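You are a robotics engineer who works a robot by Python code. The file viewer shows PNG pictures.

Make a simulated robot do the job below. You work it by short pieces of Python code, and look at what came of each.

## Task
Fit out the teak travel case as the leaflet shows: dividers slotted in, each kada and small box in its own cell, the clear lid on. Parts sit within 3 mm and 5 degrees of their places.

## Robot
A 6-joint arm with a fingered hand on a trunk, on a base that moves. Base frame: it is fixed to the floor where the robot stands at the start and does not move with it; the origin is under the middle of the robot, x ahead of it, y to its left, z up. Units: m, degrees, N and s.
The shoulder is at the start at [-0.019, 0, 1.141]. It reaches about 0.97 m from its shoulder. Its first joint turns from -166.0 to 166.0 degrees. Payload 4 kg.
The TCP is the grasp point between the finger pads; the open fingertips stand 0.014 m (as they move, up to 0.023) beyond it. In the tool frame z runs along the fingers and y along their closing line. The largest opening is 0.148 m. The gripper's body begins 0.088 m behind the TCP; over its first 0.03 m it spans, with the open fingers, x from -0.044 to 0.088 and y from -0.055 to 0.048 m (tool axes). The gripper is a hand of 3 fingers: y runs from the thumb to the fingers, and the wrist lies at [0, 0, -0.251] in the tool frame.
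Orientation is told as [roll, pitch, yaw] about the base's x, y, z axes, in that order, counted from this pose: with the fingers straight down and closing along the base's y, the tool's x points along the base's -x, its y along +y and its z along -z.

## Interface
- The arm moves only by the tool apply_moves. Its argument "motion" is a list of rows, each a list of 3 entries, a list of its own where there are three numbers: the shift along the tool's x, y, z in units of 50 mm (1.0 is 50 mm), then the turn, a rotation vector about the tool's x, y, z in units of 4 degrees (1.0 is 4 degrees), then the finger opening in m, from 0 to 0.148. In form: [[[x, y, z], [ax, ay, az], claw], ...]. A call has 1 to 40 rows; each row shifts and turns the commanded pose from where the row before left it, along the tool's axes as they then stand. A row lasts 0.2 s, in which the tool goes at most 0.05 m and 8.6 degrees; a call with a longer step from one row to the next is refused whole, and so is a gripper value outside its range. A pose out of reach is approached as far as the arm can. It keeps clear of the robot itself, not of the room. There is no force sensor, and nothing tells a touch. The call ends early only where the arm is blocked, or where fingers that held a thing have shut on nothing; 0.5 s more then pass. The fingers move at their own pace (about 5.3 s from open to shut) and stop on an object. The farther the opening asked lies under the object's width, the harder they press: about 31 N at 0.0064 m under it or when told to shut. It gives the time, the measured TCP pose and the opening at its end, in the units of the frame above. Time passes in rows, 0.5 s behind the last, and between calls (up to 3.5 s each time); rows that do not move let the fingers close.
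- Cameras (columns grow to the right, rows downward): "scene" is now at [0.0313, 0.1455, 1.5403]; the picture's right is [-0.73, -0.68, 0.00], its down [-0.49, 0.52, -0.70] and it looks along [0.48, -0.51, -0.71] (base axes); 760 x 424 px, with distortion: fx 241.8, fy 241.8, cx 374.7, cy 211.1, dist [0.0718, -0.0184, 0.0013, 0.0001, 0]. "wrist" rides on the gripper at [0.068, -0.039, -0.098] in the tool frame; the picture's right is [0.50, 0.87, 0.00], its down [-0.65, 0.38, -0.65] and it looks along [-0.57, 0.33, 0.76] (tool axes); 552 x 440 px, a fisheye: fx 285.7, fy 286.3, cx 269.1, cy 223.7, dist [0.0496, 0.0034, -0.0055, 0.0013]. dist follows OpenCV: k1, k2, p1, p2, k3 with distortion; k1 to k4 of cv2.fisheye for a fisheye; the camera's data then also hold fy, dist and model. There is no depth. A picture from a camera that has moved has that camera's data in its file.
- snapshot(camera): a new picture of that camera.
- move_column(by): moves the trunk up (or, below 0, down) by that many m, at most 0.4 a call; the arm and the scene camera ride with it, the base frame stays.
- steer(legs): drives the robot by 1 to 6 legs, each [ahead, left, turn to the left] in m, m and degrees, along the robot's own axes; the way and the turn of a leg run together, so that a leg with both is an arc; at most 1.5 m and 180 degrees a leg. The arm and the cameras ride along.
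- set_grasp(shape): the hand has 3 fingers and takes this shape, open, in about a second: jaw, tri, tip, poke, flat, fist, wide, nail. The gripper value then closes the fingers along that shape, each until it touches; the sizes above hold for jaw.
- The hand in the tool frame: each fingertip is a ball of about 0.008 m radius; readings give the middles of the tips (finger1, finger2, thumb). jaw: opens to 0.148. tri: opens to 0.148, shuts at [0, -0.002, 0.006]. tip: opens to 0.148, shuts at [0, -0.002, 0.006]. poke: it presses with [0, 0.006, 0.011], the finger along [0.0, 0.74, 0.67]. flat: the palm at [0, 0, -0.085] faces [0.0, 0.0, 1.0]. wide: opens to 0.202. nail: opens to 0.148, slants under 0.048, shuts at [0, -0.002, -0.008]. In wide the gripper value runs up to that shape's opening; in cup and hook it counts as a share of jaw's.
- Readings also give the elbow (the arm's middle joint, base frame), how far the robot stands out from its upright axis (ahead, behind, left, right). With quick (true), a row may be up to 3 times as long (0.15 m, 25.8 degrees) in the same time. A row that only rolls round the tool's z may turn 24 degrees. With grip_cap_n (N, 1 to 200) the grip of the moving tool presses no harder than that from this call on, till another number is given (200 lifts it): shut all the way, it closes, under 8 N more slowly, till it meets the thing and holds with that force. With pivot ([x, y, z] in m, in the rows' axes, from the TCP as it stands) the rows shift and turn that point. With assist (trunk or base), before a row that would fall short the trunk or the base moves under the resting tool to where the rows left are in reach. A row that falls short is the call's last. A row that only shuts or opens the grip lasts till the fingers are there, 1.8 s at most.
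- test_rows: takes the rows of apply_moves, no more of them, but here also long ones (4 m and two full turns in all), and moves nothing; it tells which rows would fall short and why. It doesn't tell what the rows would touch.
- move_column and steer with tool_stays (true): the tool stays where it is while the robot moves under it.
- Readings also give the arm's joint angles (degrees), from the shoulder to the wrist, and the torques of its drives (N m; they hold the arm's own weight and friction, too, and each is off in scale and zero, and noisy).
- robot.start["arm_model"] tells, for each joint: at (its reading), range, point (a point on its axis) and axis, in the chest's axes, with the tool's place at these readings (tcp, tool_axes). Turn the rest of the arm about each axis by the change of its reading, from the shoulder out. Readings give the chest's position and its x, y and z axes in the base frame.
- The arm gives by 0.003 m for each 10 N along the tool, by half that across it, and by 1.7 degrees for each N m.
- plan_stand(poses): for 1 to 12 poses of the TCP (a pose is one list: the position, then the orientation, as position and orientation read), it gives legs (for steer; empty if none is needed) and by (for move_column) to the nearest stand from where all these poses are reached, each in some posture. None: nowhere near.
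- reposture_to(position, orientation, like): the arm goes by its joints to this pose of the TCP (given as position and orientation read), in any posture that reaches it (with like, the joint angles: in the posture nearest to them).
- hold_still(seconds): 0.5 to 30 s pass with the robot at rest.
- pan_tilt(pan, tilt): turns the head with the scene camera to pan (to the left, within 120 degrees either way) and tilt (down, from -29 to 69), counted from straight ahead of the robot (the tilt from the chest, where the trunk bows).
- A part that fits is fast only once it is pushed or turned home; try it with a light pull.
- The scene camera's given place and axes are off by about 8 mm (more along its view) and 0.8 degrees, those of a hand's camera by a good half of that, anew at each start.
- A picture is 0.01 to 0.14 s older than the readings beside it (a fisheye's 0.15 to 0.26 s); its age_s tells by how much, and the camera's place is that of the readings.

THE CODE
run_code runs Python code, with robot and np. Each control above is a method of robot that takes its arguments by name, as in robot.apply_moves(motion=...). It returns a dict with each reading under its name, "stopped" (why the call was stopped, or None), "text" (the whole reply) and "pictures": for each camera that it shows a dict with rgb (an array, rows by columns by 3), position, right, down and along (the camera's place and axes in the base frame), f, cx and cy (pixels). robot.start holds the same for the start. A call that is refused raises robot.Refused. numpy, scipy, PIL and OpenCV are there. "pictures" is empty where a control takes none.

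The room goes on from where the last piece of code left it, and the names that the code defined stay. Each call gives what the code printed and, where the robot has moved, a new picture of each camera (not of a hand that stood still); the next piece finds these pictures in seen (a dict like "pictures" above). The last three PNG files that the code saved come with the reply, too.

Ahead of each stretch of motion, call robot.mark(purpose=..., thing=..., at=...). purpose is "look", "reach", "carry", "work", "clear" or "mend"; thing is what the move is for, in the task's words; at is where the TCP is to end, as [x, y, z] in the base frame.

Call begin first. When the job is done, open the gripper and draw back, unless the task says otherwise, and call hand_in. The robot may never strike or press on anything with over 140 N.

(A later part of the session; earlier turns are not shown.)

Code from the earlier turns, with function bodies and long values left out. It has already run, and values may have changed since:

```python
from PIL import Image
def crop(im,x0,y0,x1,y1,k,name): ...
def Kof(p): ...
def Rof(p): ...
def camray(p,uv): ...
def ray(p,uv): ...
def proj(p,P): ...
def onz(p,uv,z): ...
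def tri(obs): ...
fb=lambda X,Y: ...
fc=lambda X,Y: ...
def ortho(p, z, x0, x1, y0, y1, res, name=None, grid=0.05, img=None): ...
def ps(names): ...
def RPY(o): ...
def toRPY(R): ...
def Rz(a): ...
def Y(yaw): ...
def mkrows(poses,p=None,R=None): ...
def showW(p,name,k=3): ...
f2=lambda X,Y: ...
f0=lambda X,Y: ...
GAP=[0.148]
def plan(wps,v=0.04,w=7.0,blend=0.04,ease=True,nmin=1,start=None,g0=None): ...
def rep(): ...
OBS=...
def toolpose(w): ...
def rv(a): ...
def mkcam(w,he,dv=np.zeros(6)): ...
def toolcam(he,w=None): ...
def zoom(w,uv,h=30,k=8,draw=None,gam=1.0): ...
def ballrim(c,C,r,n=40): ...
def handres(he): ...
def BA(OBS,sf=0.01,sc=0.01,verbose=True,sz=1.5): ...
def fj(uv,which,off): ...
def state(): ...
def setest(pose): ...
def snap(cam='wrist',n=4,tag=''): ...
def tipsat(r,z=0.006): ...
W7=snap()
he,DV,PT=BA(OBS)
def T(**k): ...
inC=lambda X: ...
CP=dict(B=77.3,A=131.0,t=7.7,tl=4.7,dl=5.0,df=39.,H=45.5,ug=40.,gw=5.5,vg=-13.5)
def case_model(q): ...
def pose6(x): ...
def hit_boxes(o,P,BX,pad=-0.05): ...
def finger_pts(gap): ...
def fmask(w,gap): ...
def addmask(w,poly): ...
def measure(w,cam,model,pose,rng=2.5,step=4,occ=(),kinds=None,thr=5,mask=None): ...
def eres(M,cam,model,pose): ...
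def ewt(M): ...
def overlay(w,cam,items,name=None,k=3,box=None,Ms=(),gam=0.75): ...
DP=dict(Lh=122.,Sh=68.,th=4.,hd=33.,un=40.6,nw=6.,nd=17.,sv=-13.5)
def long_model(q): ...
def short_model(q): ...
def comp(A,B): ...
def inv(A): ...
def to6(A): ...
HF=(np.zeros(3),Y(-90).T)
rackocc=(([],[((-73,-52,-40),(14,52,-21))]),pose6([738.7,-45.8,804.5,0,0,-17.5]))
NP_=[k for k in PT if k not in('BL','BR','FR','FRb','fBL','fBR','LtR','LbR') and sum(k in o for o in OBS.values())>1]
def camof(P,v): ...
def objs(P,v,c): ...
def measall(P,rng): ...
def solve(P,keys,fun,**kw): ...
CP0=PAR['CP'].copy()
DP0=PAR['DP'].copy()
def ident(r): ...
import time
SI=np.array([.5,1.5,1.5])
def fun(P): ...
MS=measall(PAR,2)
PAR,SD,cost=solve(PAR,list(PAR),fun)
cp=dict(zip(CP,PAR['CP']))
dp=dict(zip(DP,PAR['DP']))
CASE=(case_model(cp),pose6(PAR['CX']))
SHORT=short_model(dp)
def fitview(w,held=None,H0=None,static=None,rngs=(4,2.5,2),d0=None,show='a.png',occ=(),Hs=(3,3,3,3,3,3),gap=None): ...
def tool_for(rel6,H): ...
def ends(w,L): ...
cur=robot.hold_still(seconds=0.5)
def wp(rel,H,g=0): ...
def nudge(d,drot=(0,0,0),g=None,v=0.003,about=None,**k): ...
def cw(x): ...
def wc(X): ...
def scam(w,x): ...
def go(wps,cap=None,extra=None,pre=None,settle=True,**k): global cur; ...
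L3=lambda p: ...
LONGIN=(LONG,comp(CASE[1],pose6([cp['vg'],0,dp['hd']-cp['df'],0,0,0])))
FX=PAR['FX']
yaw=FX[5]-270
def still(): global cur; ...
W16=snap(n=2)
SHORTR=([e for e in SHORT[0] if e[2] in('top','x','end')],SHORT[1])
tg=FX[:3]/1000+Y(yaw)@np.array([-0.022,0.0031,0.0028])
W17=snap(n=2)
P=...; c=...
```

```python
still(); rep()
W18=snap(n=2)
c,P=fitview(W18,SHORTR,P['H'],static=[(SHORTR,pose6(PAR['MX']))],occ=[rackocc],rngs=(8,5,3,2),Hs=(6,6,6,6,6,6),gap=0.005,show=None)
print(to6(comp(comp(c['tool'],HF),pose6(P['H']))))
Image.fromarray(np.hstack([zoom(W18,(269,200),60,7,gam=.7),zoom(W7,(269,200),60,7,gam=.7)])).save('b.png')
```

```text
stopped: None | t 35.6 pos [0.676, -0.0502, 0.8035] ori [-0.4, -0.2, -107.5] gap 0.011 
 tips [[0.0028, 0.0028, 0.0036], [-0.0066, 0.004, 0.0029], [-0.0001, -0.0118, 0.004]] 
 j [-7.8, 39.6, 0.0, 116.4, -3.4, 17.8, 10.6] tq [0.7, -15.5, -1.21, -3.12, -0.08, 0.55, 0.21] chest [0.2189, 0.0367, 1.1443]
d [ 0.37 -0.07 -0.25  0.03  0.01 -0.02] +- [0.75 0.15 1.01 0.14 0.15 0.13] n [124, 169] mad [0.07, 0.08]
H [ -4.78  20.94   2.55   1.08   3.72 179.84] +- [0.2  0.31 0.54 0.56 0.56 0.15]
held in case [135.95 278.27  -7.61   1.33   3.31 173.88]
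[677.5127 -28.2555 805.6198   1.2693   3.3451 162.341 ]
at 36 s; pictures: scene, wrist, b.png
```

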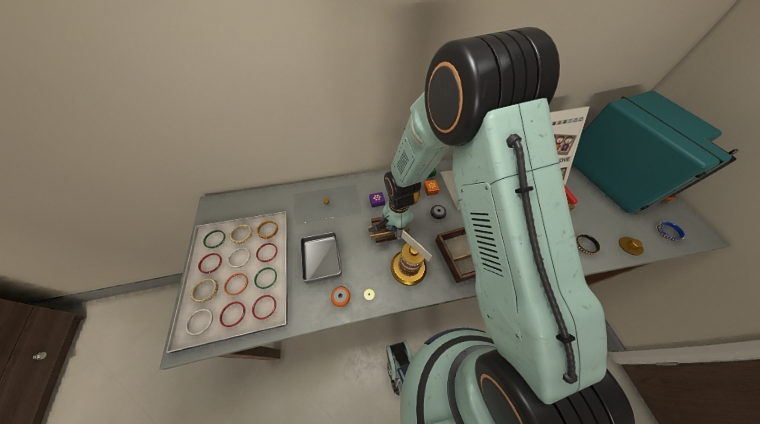

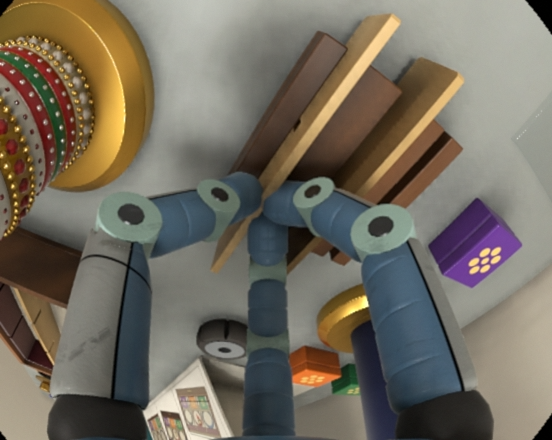

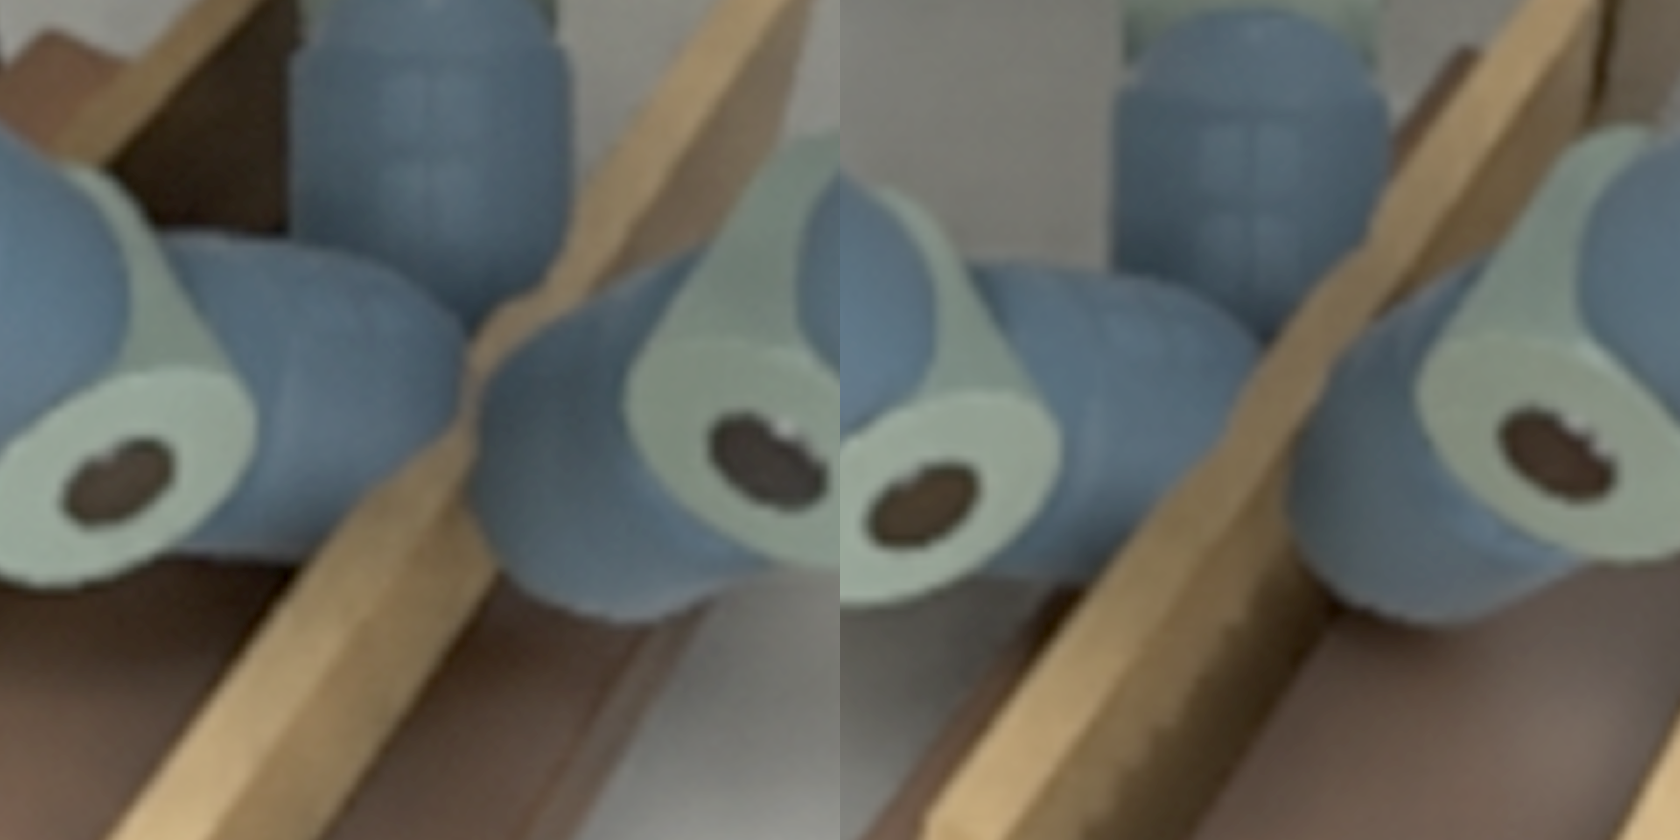

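```python
def grip(*gs,cap=None):
    global cur
    kw={} if cap is None else {'grip_cap_n':cap}
    cur=robot.apply_moves(motion=[[[0,0,0],[0,0,0],float(g)] for g in gs],**kw); GAP[0]=gs[-1]; rep()
robot.mark(purpose='mend',thing='short divider',at=L3(tg))
grip(0.019,0.019,0,0)
W19=snap(n=2)
c,P=fitview(W19,SHORTR,[-3.5,22,3,0,0,180],static=[(SHORTR,pose6(PAR['MX']))],occ=[rackocc],rngs=(8,5,3,2),Hs=(6,6,6,6,6,6),gap=0.005,show=None)
print(to6(comp(comp(c['tool'],HF),pose6(P['H']))))
Image.fromarray(np.hstack([zoom(W19,(269,200),60,7,gam=.7),zoom(W7,(269,200),60,7,gam=.7)])).save('b.png')
```

```text
stopped: None | t 38.0 pos [0.6756, -0.0501, 0.8035] ori [-0.4, -0.4, -107.4] gap 0.004 
 tips [[0.0045, 0.0041, 0.0052], [-0.0053, 0.0038, 0.004], [0.0, -0.0108, 0.0063]] 
 j [-7.8, 39.6, 0.0, 116.4, -3.5, 17.9, 10.6] tq [0.53, -15.85, -0.96, -3.73, -0.08, -0.06, 0.24] chest [0.2188, 0.0368, 1.1443]
d [ 0.29  0.05 -0.34  0.07  0.01 -0.13] +- [0.76 0.16 1.03 0.15 0.15 0.13] n [125, 169] mad [0.07, 0.07]
H [ -3.53  21.39   2.75   0.6    3.11 179.24] +- [0.2  0.3  0.5  0.51 0.56 0.15]
held in case [136.79 278.64  -7.48   0.93   2.65 173.24]
[678.4098 -28.0567 805.7517   0.87     2.6837 161.7015]
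at 38 s; pictures: scene, wrist, b.png
```

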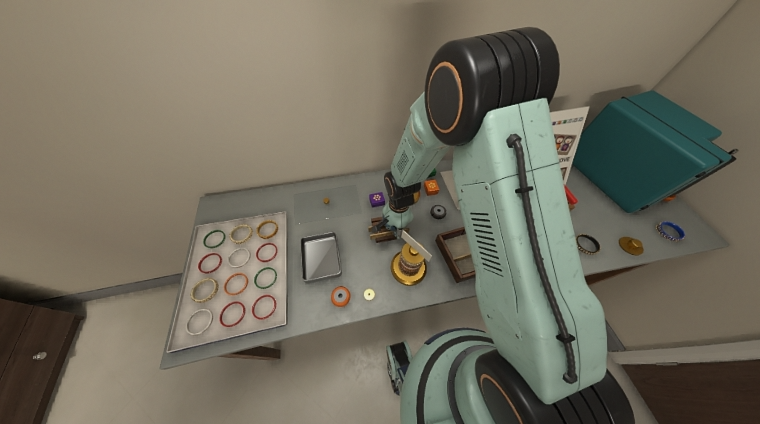

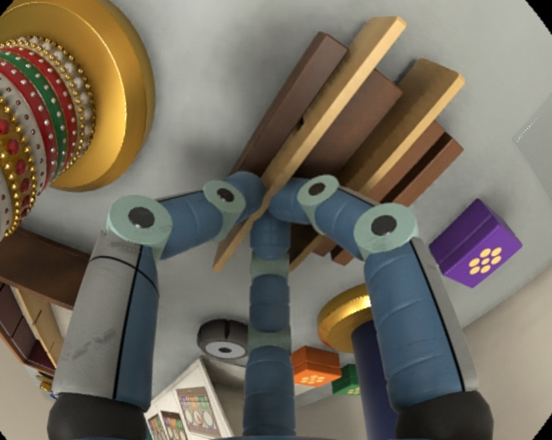

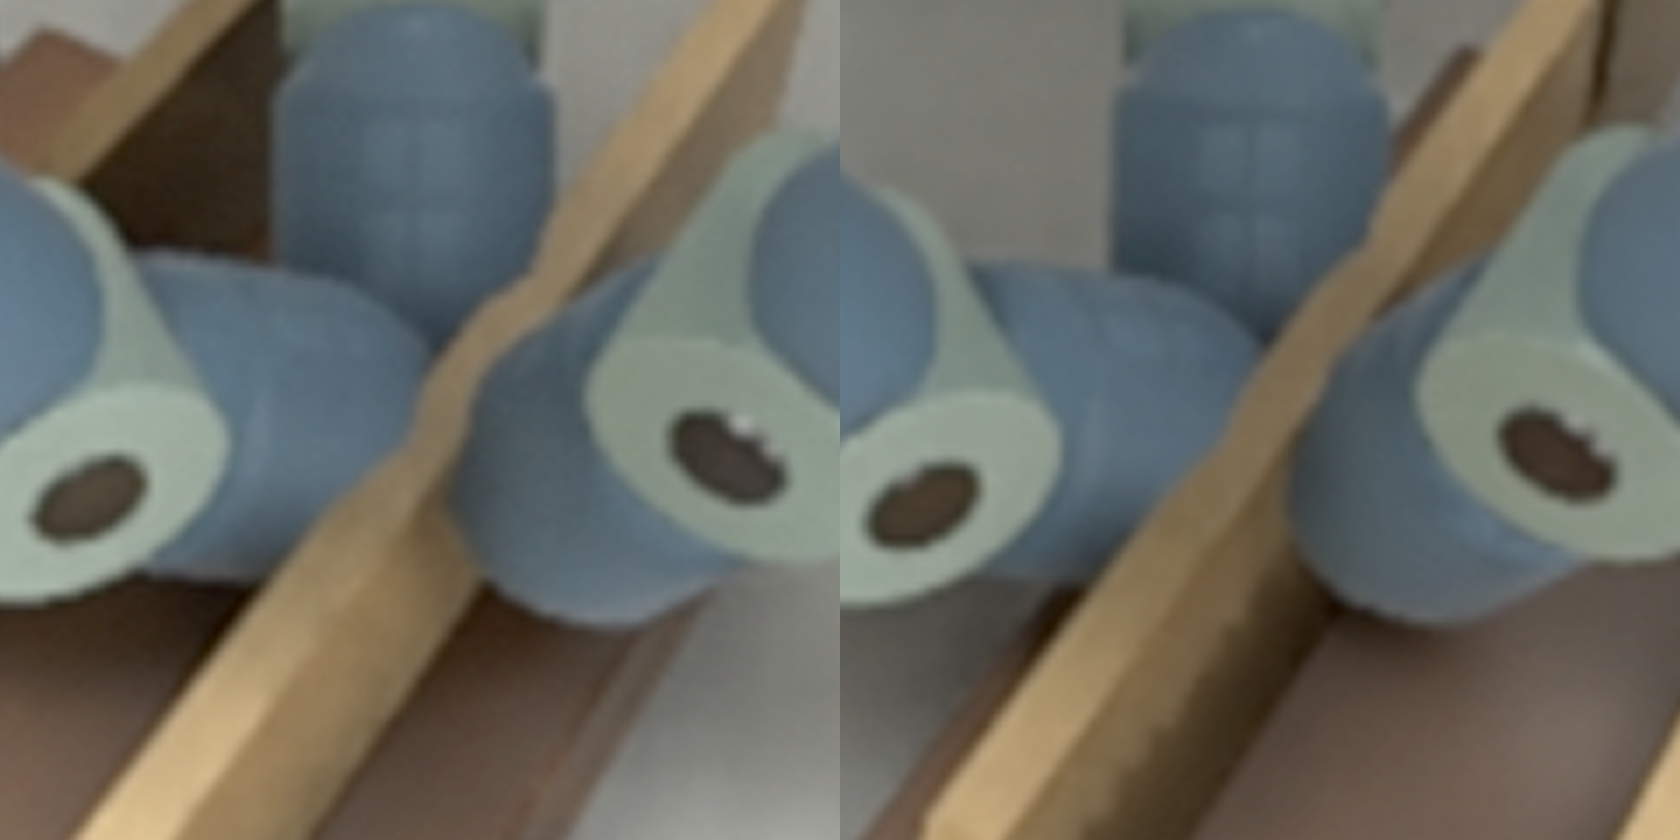

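```python
H=P['H'].copy(); p,R=state()
pt,Rt=tool_for([0,-cp['ug'],dp['hd']+12,0,0,-90],H); print(pt,toRPY(Rt))
robot.mark(purpose='carry',thing='short divider',at=L3([pt[0],pt[1],0.803]))
go([(p+[-0.001,0,0.05],R,0),([0.662,-0.17,0.872],Y(-92),0),([0.57,-0.285,0.875],Y(-42),0),(pt,Rt,0)],v=[0.015,0.035,0.035,0.03],blend=[0.022,0.05,0.05],settle=False)
still()
W20=snap(n=2); c,P=fitview(W20,SHORT,H,static=[CASE,LONGIN],rngs=(6,4,2.5,2)); ends(W20,dp['Sh'])
```

```text
[ 0.5021 -0.3141  0.8552] [ -3.0463   0.6038 -10.7804]
21 rows stopped: None | t 42.7 pos [0.5012, -0.314, 0.854] ori [-3.0, 0.7, -10.9] gap 0.004 
 tips [[0.0045, 0.0041, 0.0052], [-0.0053, 0.0038, 0.004], [0.0, -0.0108, 0.0063]] 
 j [33.7, 32.4, 0.0, 121.3, 3.1, 19.4, -133.5] tq [0.95, -14.24, -1.52, -5.19, -0.16, -0.01, 0.38] chest [0.2188, 0.0369, 1.1443]
d [ 1.76  2.68 -1.   -0.01  0.2  -0.07] +- [0.06 0.09 0.07 0.04 0.06 0.02] n [719, 217, 224] mad [0.15, 0.19, 0.19]
H [ -3.87  20.88   3.68  -0.15   3.45 179.66] +- [0.1  0.15 0.24 0.34 0.12 0.09]
held in case [  0.66 -38.7   44.26  -0.91   0.37 -89.88]
bottom ends [array([ 68.14, -38.34,   9.69]), array([-67.89, -38.64,  11.85])]
at 43 s; pictures: scene, wrist, a.png
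```

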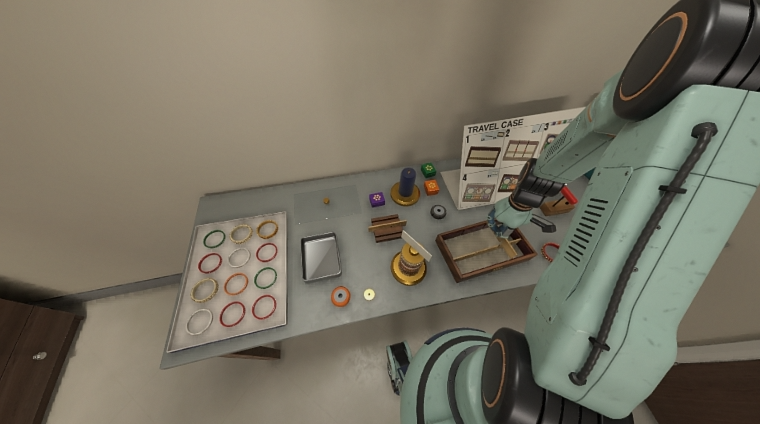

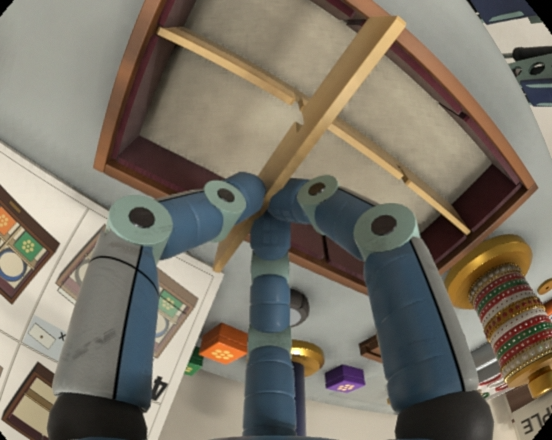

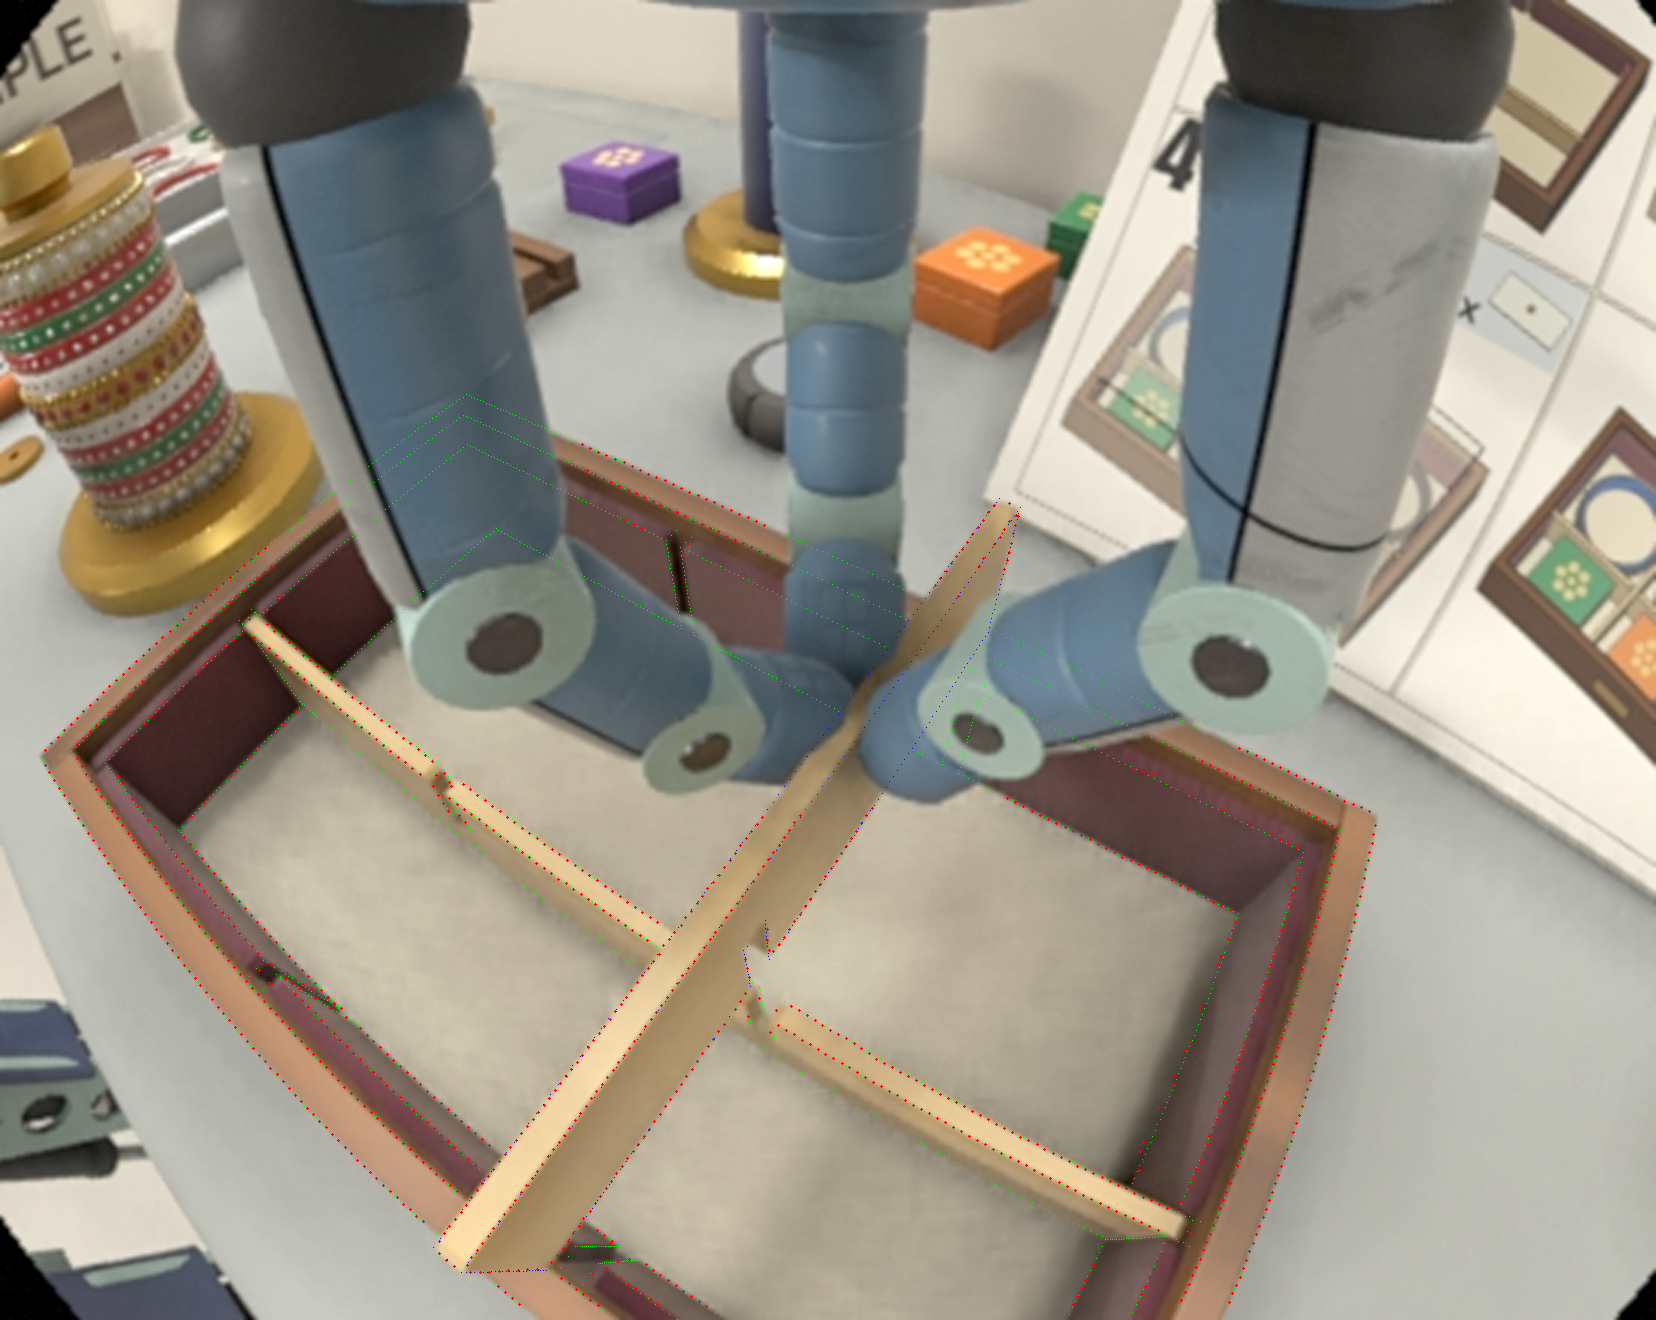

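```python
OBS['W20']=dict(purple=(619,155),orange=(987,256),leaf=(984,498))
OBS['W16']=dict(wheel=(1004,305),orange=(760,218),leaf=(1074,277),lidNR=(251,887),lidFR=(58,649))
OBS['W17']=dict(wheel=(981,268),orange=(719,180),leaf=(1057,248),purple=(201,536),lidNR=(122,903))
OBS['W11']={}; OBS['W13']=dict(wheel=(108,675),orange=(42,479),green=(43,385),hole=(1105,147),leaf=(351,553),leafR=(1030,152))
OBS['W15']=dict(wheel=(119,689),orange=(50,494),green=(50,399),hole=(1103,159),leaf=(359,569),leafR=(1026,158))
VIEWS=list(OBS)
for v in VIEWS:
    if 'd'+v not in PAR: PAR['d'+v]=globals()[v]['P']['d'].copy()
PAR['LI']=np.array([cp['vg'],0,dp['hd']-cp['df'],0,0,0]); PAR['SH']=W20['P']['H'].copy()
SETTLED=('W1','W11','W16','W17','W20','W7')
def objs(P,v,c):
    cp=dict(zip(CP,P['CP'])); dp=dict(zip(DP,P['DP'])); dp['sv']=cp['vg']; o={}
    if v!='W0' and v not in('W16','W17'): o['case']=(case_model(cp),pose6(P['CX']))
    if v in('W3','W4','W5','W6'):
        o['long']=(long_model(dp),pose6(P['LX'])); o['mid']=(short_model(dp),pose6(P['MX'])); o['front']=(short_model(dp),pose6(P['FX']))
    if v in('W9','W13'): o['held']=(long_model(dp),comp(comp(c['tool'],HF),pose6(P['LH'])))
    if v in('W15','W20'): o['lin']=(long_model(dp),comp(pose6(P['CX']),pose6(P['LI'])))
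    if v=='W20': o['held']=(short_model(dp),comp(comp(c['tool'],HF),pose6(P['SH'])))
    return o
def fun(P):
    hh=np.r_[P['he'],P['intr']]; cp=dict(zip(CP,P['CP'])); dp=dict(zip(DP,P['DP']))
    r=[P['he']/np.array([4,4,1,.45,.45,.45]),P['intr']/SI,handres(hh),(P['CP']-CP0)/2,(P['DP']-DP0)/2,P['CX'][3:5]/0.1,P['LX'][3:5]/[.15,2],P['MX'][3:5]/[.15,2],P['FX'][3:5]/[.15,2],[(P['LX'][2]-P['MX'][2])/.2,(P['LX'][2]-P['FX'][2])/.2],
       [(dp['un']-cp['ug'])/.05,((cp['A']-dp['Lh'])-(cp['B']-dp['Sh']))/.15],(P['LI']-[cp['vg'],0,dp['hd']-cp['df'],0,0,0])/[.5,.6,.3,.1,1,.2]]
    for v in VIEWS: r.append(P['d'+v]/(np.array([.5,.5,.5,.1,.1,.1]) if v in SETTLED else np.array([3,3,2,.15,.15,.6])))
    r=[ident(np.concatenate(r))]
    X=P['pts'].reshape(-1,3)/1000
    for v in VIEWS:
        key=(v,)+tuple(np.concatenate([P[k] for k in P if not (k[0]=='d' and k!='d'+v) and k!='pts']))
        if key not in CACHE:
            if len(CACHE)>3000: CACHE.clear()
            c=camof(P,v); CACHE[key]=(c,[eres(MS[v,n],c,m,po)*ewt(MS[v,n]) for n,(m,po) in objs(P,v,c).items() if len(MS[v,n])])
        c,e=CACHE[key]; r+=e; ks=[k for k in OBS[v] if k in NP_]
        if ks: r.append(((proj(c,X[[NP_.index(k) for k in ks]])-np.array([fc(*OBS[v][k]) for k in ks]))/0.5).ravel())
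    return np.concatenate(r)
t0=time.time()
for rng in (2.5,2):
    CACHE={}; MS=measall(PAR,rng); PAR,SD,cost=solve(PAR,list(PAR),fun); print(cost,time.time()-t0)
for k in PAR:
    if k!='pts': print(k,PAR[k].round(2),'+-',SD[k].round(2) if k[0]!='d' else '')
c=camof(PAR,'W20'); O=objs(PAR,'W20',c); print(to6(comp(inv(O['case'][1]),O['held'][1])))
```

```text
631.4113260163792 49.25809621810913
557.9935231611066 101.52631521224976
he [-4.3   1.69 -0.13  0.04  0.45 -0.27] +- [0.57 0.38 1.   0.1  0.1  0.07]
intr [-0.17 -0.54  0.31] +- [0.09 0.41 0.43]
CX [ 489.56 -275.74  813.49   -0.02   -0.02  -11.5 ] +- [0.44 0.4  1.07 0.05 0.06 0.08]
CP [ 77.08 130.88   7.54   4.34   6.48  40.42  47.57  40.33   4.53 -13.62] +- [0.13 0.22 0.03 0.03 0.06 0.1  0.13 0.08 0.07 0.09]
DP [122.    67.82   4.04  32.74  40.31   5.14  17.05 -13.5 ] +- [0.27 0.16 0.02 0.28 0.08 0.07 2.   1.99]
LX [738.47 -48.3  805.67  -0.07   0.4  -17.48] +- [0.47 0.65 1.1  0.09 0.2  0.09]
MX [709.   -39.88 805.89   0.06   1.21 -17.47] +- [0.46 0.66 1.1  0.14 0.55 0.1 ]
FX [680.09 -30.15 805.77   0.    -0.25 162.54] +- [0.47 0.69 1.09 0.13 0.49 0.1 ]
LH [-2.47 -1.33  4.07 -1.1  -1.72 -0.48] +- [0.32 0.49 1.05 0.16 0.16 0.09]
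dW0 [ 0.38  0.45  0.19  0.   -0.01  0.14] +- 
dW1 [-0.39 -0.24 -0.09  0.05  0.09  0.01] +- 
dW2 [-1.7  -1.01  0.7   0.01  0.02 -0.08] +- 
dW3 [-2.61 -2.03  0.56 -0.13  0.04 -0.01] +- 
dW4 [-1.26 -0.68 -0.29 -0.05 -0.08 -0.  ] +- 
dW5 [-0.68 -1.06  0.24  0.05 -0.07  0.69] +- 
dW6 [-0.52  0.17  0.5  -0.11  0.02  0.  ] +- 
dW7 [-0.21 -0.59  0.42  0.01  0.06  0.04] +- 
dW8 [ 0.24 -1.   -2.49 -0.07 -0.02  0.04] +- 
dW9 [ 2.6  -1.42 -0.29  0.05 -0.06 -0.13] +- 
dW20 [ 0.33  0.4  -0.65 -0.02  0.04 -0.07] +- 
dW16 [ 0.11  0.05 -0.1  -0.02  0.03  0.04] +- 
dW17 [ 0.03  0.33  0.37 -0.03 -0.02  0.  ] +- 
dW11 [ 0.21  0.19  0.24 -0.01 -0.    0.02] +- 
dW13 [0.69 0.89 1.34 0.05 0.03 0.01] +- 
dW15 [-0.11 -0.15 -3.61 -0.08 -0.11 -0.01] +- 
LI [-13.69   0.25  -7.91  -0.04   0.92   0.01] +- [0.06 0.09 0.21 0.09 0.66 0.03]
SH [ -3.    18.95   3.99  -0.12   3.11 179.68] +- [0.34 0.54 1.08 0.4  0.19 0.14]
[  0.2837 -38.5915  44.1134  -0.719    0.1396 -89.8888]
at 43 s; pictures: none, as the robot has not moved
```

```python
he=np.r_[PAR['he'],PAR['intr']]; cp=dict(zip(CP,PAR['CP'])); dp=dict(zip(DP,PAR['DP'])); dp['sv']=cp['vg']
CASE=(case_model(cp),pose6(PAR['CX'])); LONG=long_model(dp); SHORT=short_model(dp); SHORTR=([e for e in SHORT[0] if e[2] in('top','x','end')],SHORT[1])
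LONGIN=(LONG,comp(CASE[1],pose6(PAR['LI']))); PT.update({k:x/1000 for k,x in zip(NP_,PAR['pts'].reshape(-1,3))})
setest(c['tool']); H=PAR['SH'].copy(); yy=-cp['ug']+0.1
go([wp([0,yy,dp['hd']+4,0,0,-90],H),wp([0,yy,dp['hd']-3.5,0,0,-90],H)],v=0.004,blend=0,settle=False)
still()
W21=snap(n=2); c,P=fitview(W21,SHORT,H,static=[CASE,LONGIN],Hs=(.5,.5,.5,.5,.5,.5)); ends(W21,dp['Sh'])
```

```text
6 rows stopped: None | t 44.7 pos [0.5014, -0.3137, 0.8389] ori [-3.1, 0.1, -11.0] gap 0.004 
 tips [[0.0045, 0.0041, 0.0052], [-0.0053, 0.0038, 0.004], [0.0, -0.0108, 0.0063]] 
 j [33.8, 34.4, 0.0, 121.3, 4.3, 16.9, -134.5] tq [1.45, -14.6, -1.11, -4.42, -0.11, -0.06, 0.27] chest [0.2188, 0.0367, 1.1443]
d [ 0.45 -0.34 -0.37 -0.07 -0.   -0.14] +- [0.04 0.07 0.06 0.03 0.05 0.02] n [760, 198, 231] mad [0.11, 0.13, 0.13]
H [ -3.07  18.9    4.21  -0.12   3.1  179.68] +- [0.08 0.12 0.19 0.25 0.11 0.07]
held in case [  0.11 -39.32  29.38  -0.23  -0.03 -89.94]
bottom ends [array([ 67.8 , -39.26,  -3.63]), array([-67.84, -39.41,  -3.1 ])]
at 45 s; pictures: scene, wrist, a.png
```

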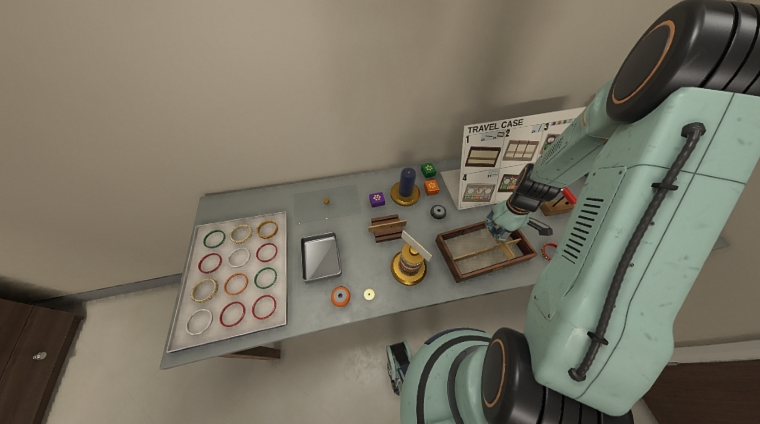

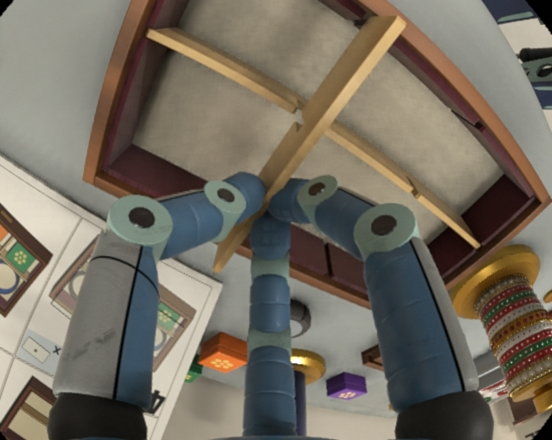

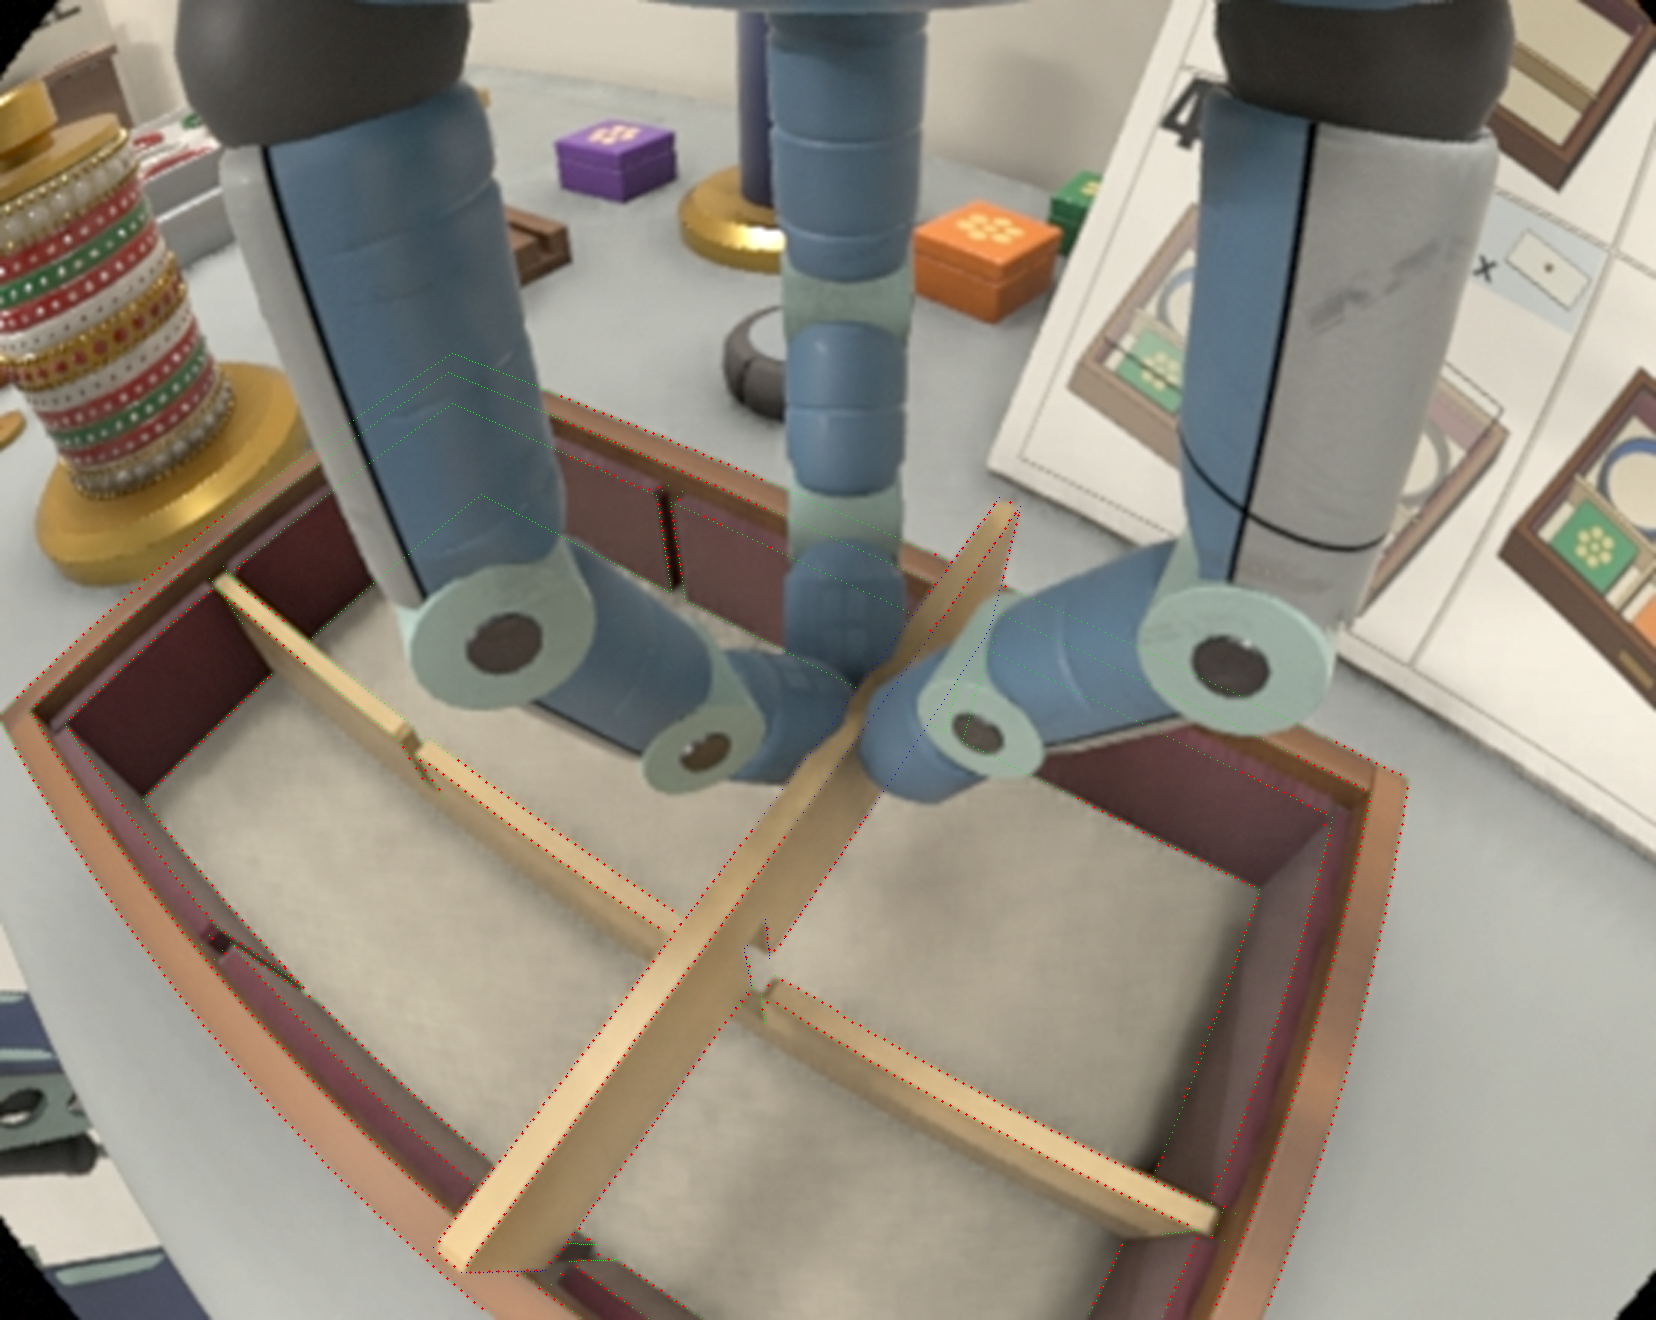

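```python
nudge([-0.1,-0.95,-1.3],settle=False); still()
W22=snap(n=2); c,P=fitview(W22,SHORT,H,static=[CASE,LONGIN],Hs=(.5,.5,.5,.5,.5,.5),show=None); ends(W22,dp['Sh'])
```

```text
1 rows stopped: None | t 45.7 pos [0.5008, -0.3151, 0.8379] ori [-3.1, 0.1, -11.0] gap 0.004 
 tips [[0.0045, 0.0041, 0.0052], [-0.0053, 0.0038, 0.004], [0.0, -0.0108, 0.0063]] 
 j [33.9, 34.6, 0.0, 121.2, 4.3, 16.8, -134.7] tq [1.68, -14.92, -0.65, -4.68, -0.22, -0.12, 0.38] chest [0.2188, 0.0367, 1.1443]
d [ 0.22 -0.69  0.66 -0.05 -0.04 -0.11] +- [0.04 0.07 0.06 0.03 0.05 0.02] n [761, 199, 229] mad [0.11, 0.12, 0.15]
H [ -3.03  18.96   4.08  -0.08   3.12 179.66] +- [0.08 0.12 0.19 0.24 0.11 0.07]
held in case [ -0.24 -40.3   28.26  -0.14  -0.01 -89.97]
bottom ends [array([ 67.5 , -40.27,  -4.65]), array([-68.14, -40.34,  -4.31])]
at 46 s; pictures: scene, wrist
```

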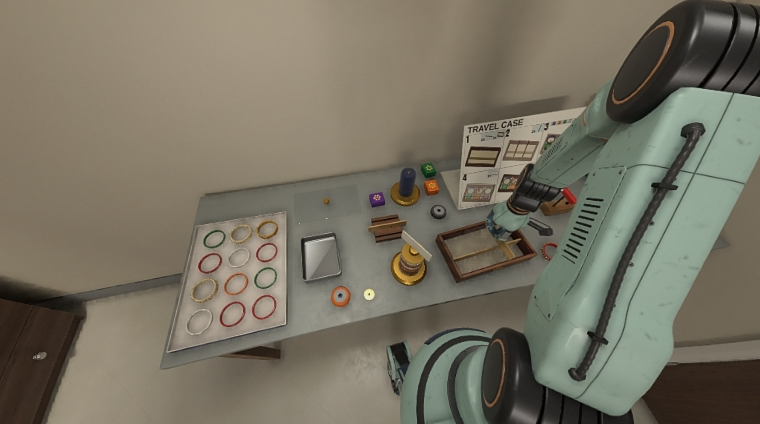

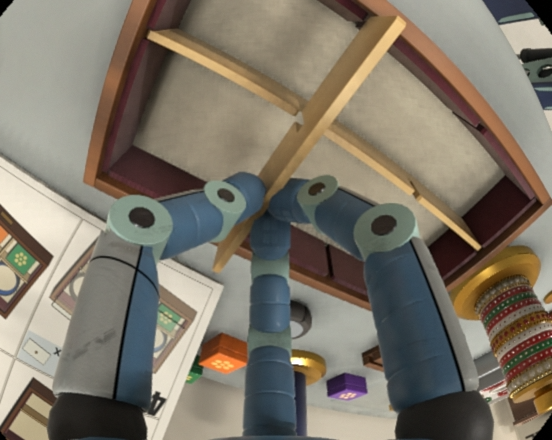

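```python
nudge([0.1,0,-9],v=0.0025,settle=False)
W23=snap(n=2); c,P=fitview(W23,SHORT,H,static=[CASE,LONGIN],Hs=(2,)*6,show=None); ends(W23,dp['Sh'])
```

```text
6 rows stopped: None | t 47.7 pos [0.4999, -0.3156, 0.8292] ori [-3.1, 0.1, -11.0] gap 0.004 
 tips [[0.0045, 0.0041, 0.0052], [-0.0053, 0.0038, 0.004], [0.0, -0.0108, 0.0063]] 
 j [33.8, 35.9, 0.0, 120.9, 4.6, 15.8, -134.9] tq [1.83, -14.97, -1.04, -4.19, -0.11, -0.03, 0.27] chest [0.2188, 0.0367, 1.1443]
d [ 0.88  0.16  0.96 -0.07 -0.02 -0.12] +- [0.03 0.07 0.06 0.03 0.04 0.02] n [794, 195, 221] mad [0.11, 0.12, 0.13]
H [ -3.01  19.     4.02  -0.07   3.09 179.66] +- [0.1  0.16 0.26 0.33 0.12 0.09]
held in case [ -0.09 -40.47  20.35  -0.15  -0.04 -89.96]
bottom ends [array([ 67.65, -40.45, -12.57]), array([-68.  , -40.53, -12.2 ])]
at 48 s; pictures: scene, wrist
```

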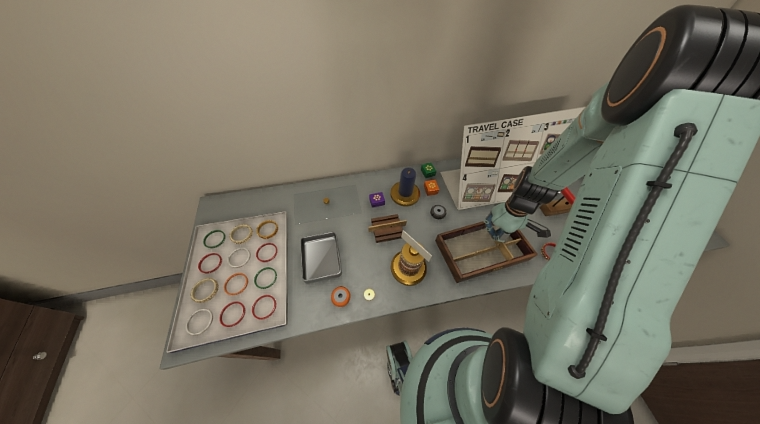

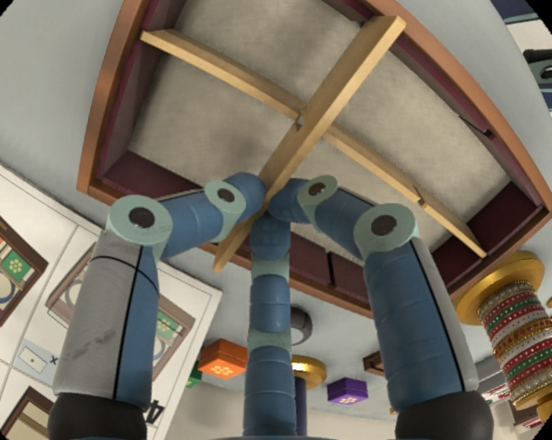

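```python
robot.mark(purpose='work',thing='short divider',at=[0.500,-0.315,0.8015])
nudge([0,0.3,-27.8],v=0.005,settle=False)
W24=snap(n=2); c,P=fitview(W24,SHORTR,H,static=[CASE,LONGIN],Hs=(1,)*6); ends(W24,dp['Sh'])
```

```text
8 rows stopped: None | t 49.6 pos [0.5007, -0.3148, 0.8009] ori [-3.1, 0.1, -11.0] gap 0.004 
 tips [[0.0045, 0.0041, 0.0052], [-0.0053, 0.0038, 0.004], [0.0004, -0.0104, 0.005]] 
 j [33.6, 39.8, 0.0, 120.2, 5.5, 12.6, -135.6] tq [1.49, -13.46, -1.78, -3.32, -0.07, -0.06, 0.33] chest [0.2187, 0.0369, 1.1443]
d [-0.   -0.63  1.34 -0.03 -0.03 -0.07] +- [0.02 0.05 0.04 0.03 0.03 0.02] n [837, 187, 127] mad [0.13, 0.12, 0.11]
H [ -2.74  19.07   3.53   0.12   2.9  179.52] +- [0.26 0.87 0.7  0.65 0.98 0.21]
held in case [ -1.02 -39.69  -7.51   0.05  -0.19 -90.08]
bottom ends [array([ 66.83, -39.9 , -40.2 ]), array([-68.82, -39.71, -40.31])]
at 50 s; pictures: scene, wrist, a.png
```

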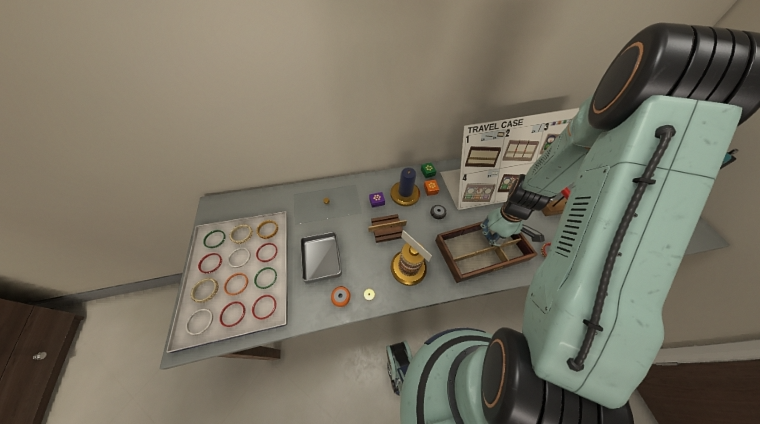

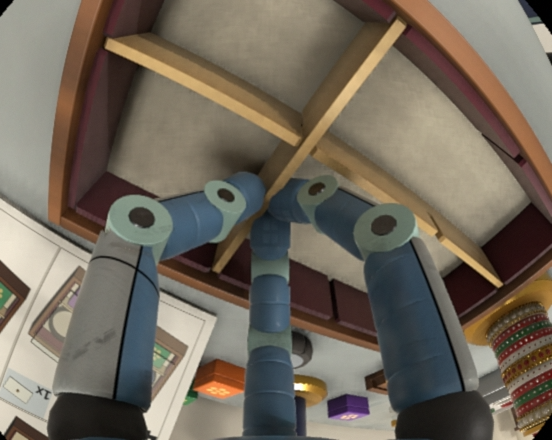

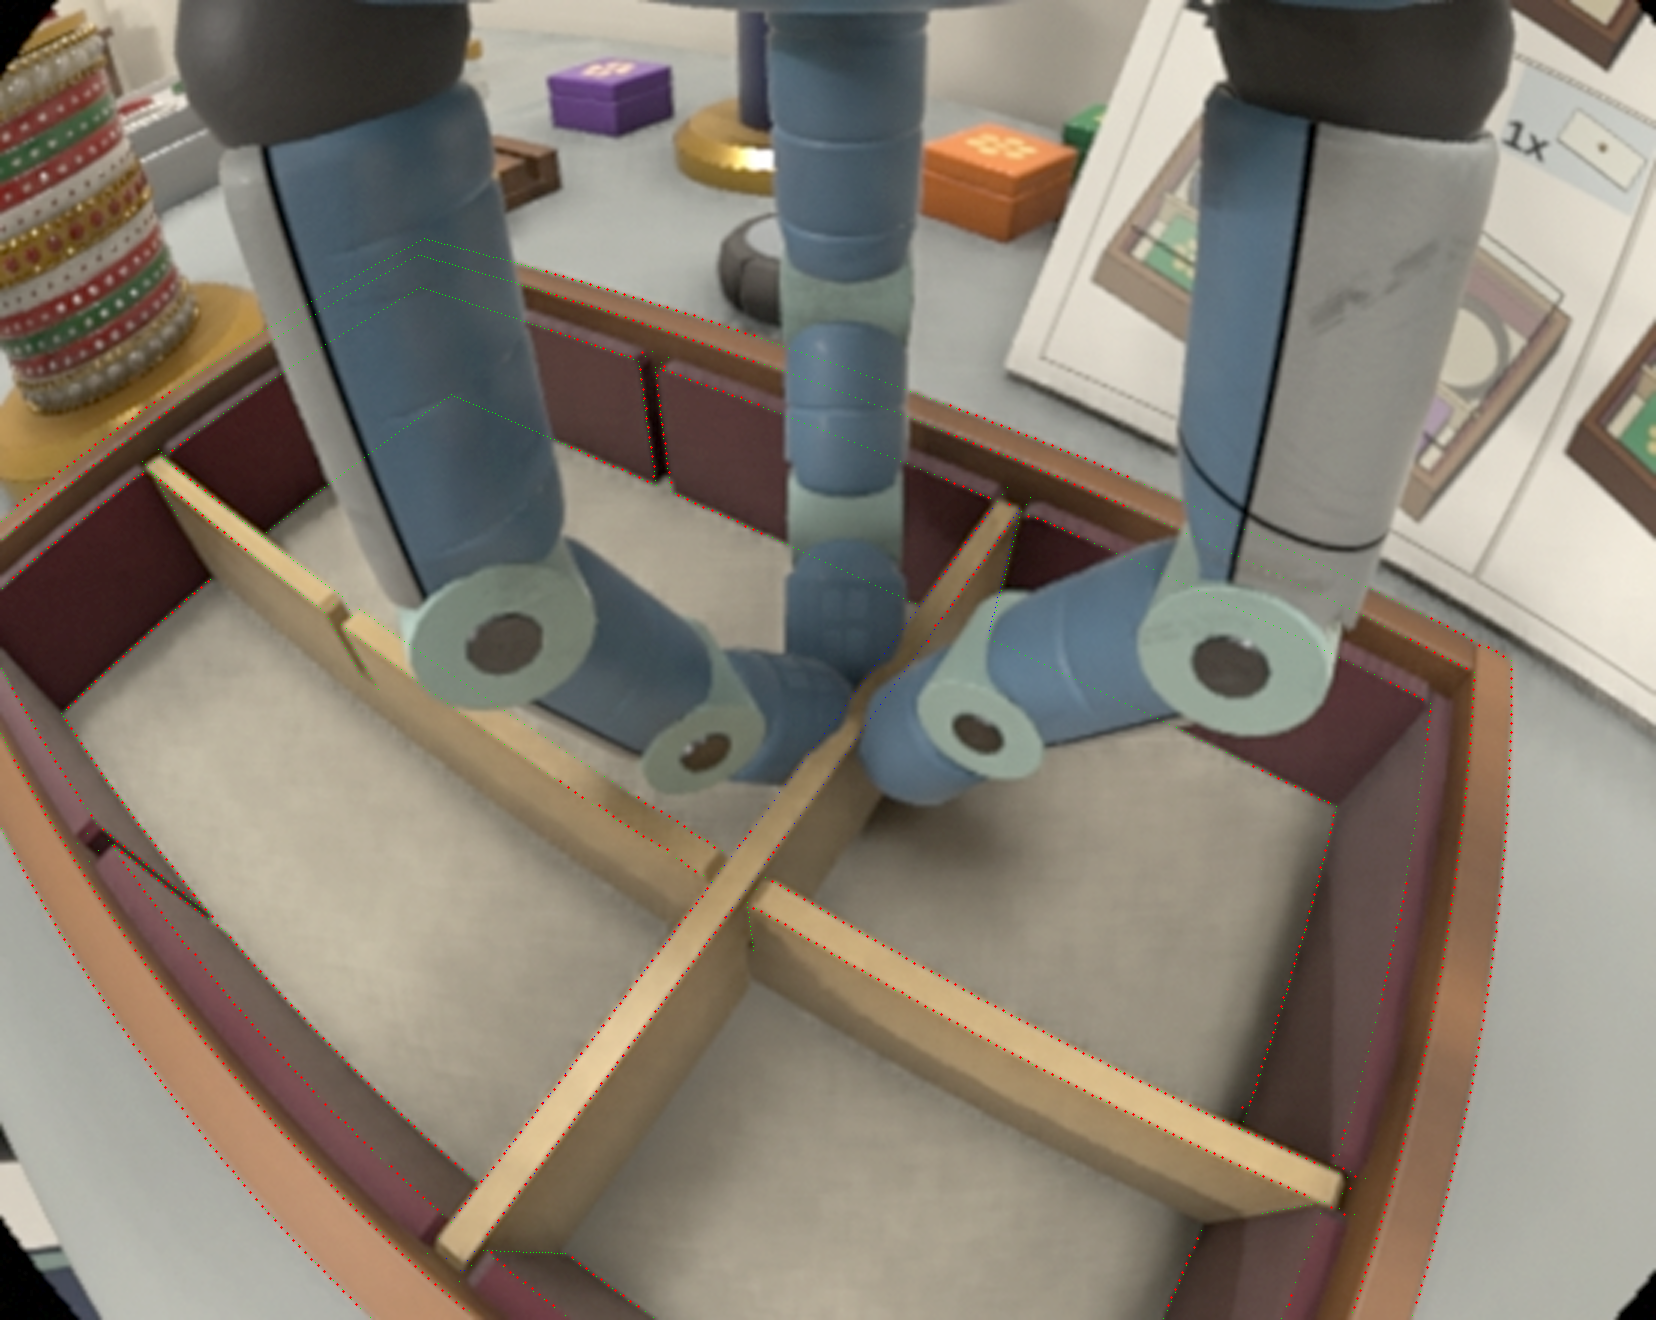

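```python
p,R=state()
robot.mark(purpose='clear',thing='short divider',at=L3(p+[0,0,0.045]))
grip(0.015)
MX=PAR['MX']; yaw=MX[5]-90
tg=MX[:3]/1000+Y(yaw)@np.array([0.021,0.0028,0.0036]); print(tg)
robot.mark(purpose='reach',thing='second short divider',at=L3(tg))
go([(p+[0,0,0.05],R,0.015),([0.575,-0.28,0.868],Y(-42),0.024),([0.68,-0.16,0.868],Y(-92),0.024),(tg+[0,-0.005,0.05],Y(yaw),0.024),(tg+[0,0,0.023],Y(yaw),0.024)],v=[0.02,0.04,0.04,0.04,0.02],blend=[0.022,0.05,0.05,0.04],settle=False)
still()
W25=snap(n=2)
c,P=fitview(W25,static=[(SHORTR,pose6(PAR['MX']))],occ=[rackocc],rngs=(5,3,2))
print('divider in hand frame',to6(comp(inv(comp(c['tool'],HF)),pose6(PAR['MX']))))
```

```text
stopped: None | t 50.9 pos [0.5004, -0.3142, 0.8009] ori [-3.1, 0.1, -11.0] gap 0.0146 
 tips [[0.0111, 0.0069, 0.0051], [-0.013, 0.0079, 0.0061], [-0.0004, -0.0147, 0.0064]] 
 j [33.6, 40.0, 0.0, 120.1, 5.5, 12.6, -135.6] tq [1.79, -15.17, -1.06, -3.68, -0.22, 0.22, 0.21] chest [0.2189, 0.0368, 1.1443]
[ 0.718  -0.0207  0.8023]
21 rows stopped: None | t 55.6 pos [0.7192, -0.0216, 0.8274] ori [0.1, 0.3, -107.6] gap 0.024 
 tips [[0.0173, 0.0105, 0.0054], [-0.0173, 0.01, 0.0058], [0.0002, -0.021, 0.0061]] 
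 j [-11.7, 39.2, 0.0, 109.7, -2.5, 24.6, 13.6] tq [0.54, -16.87, -1.08, -4.19, 0.01, -0.01, 0.31] chest [0.2187, 0.0368, 1.1443]
d [-0.49 -1.36  0.11 -0.01  0.05 -0.04] +- [0.13 0.14 0.46 0.15 0.15 0.07] n [163] mad [0.11]
divider in hand frame [ -3.8664 -18.804  -20.6945  -0.2404   1.2294   0.2228]
at 56 s; pictures: scene, wrist, a.png
```

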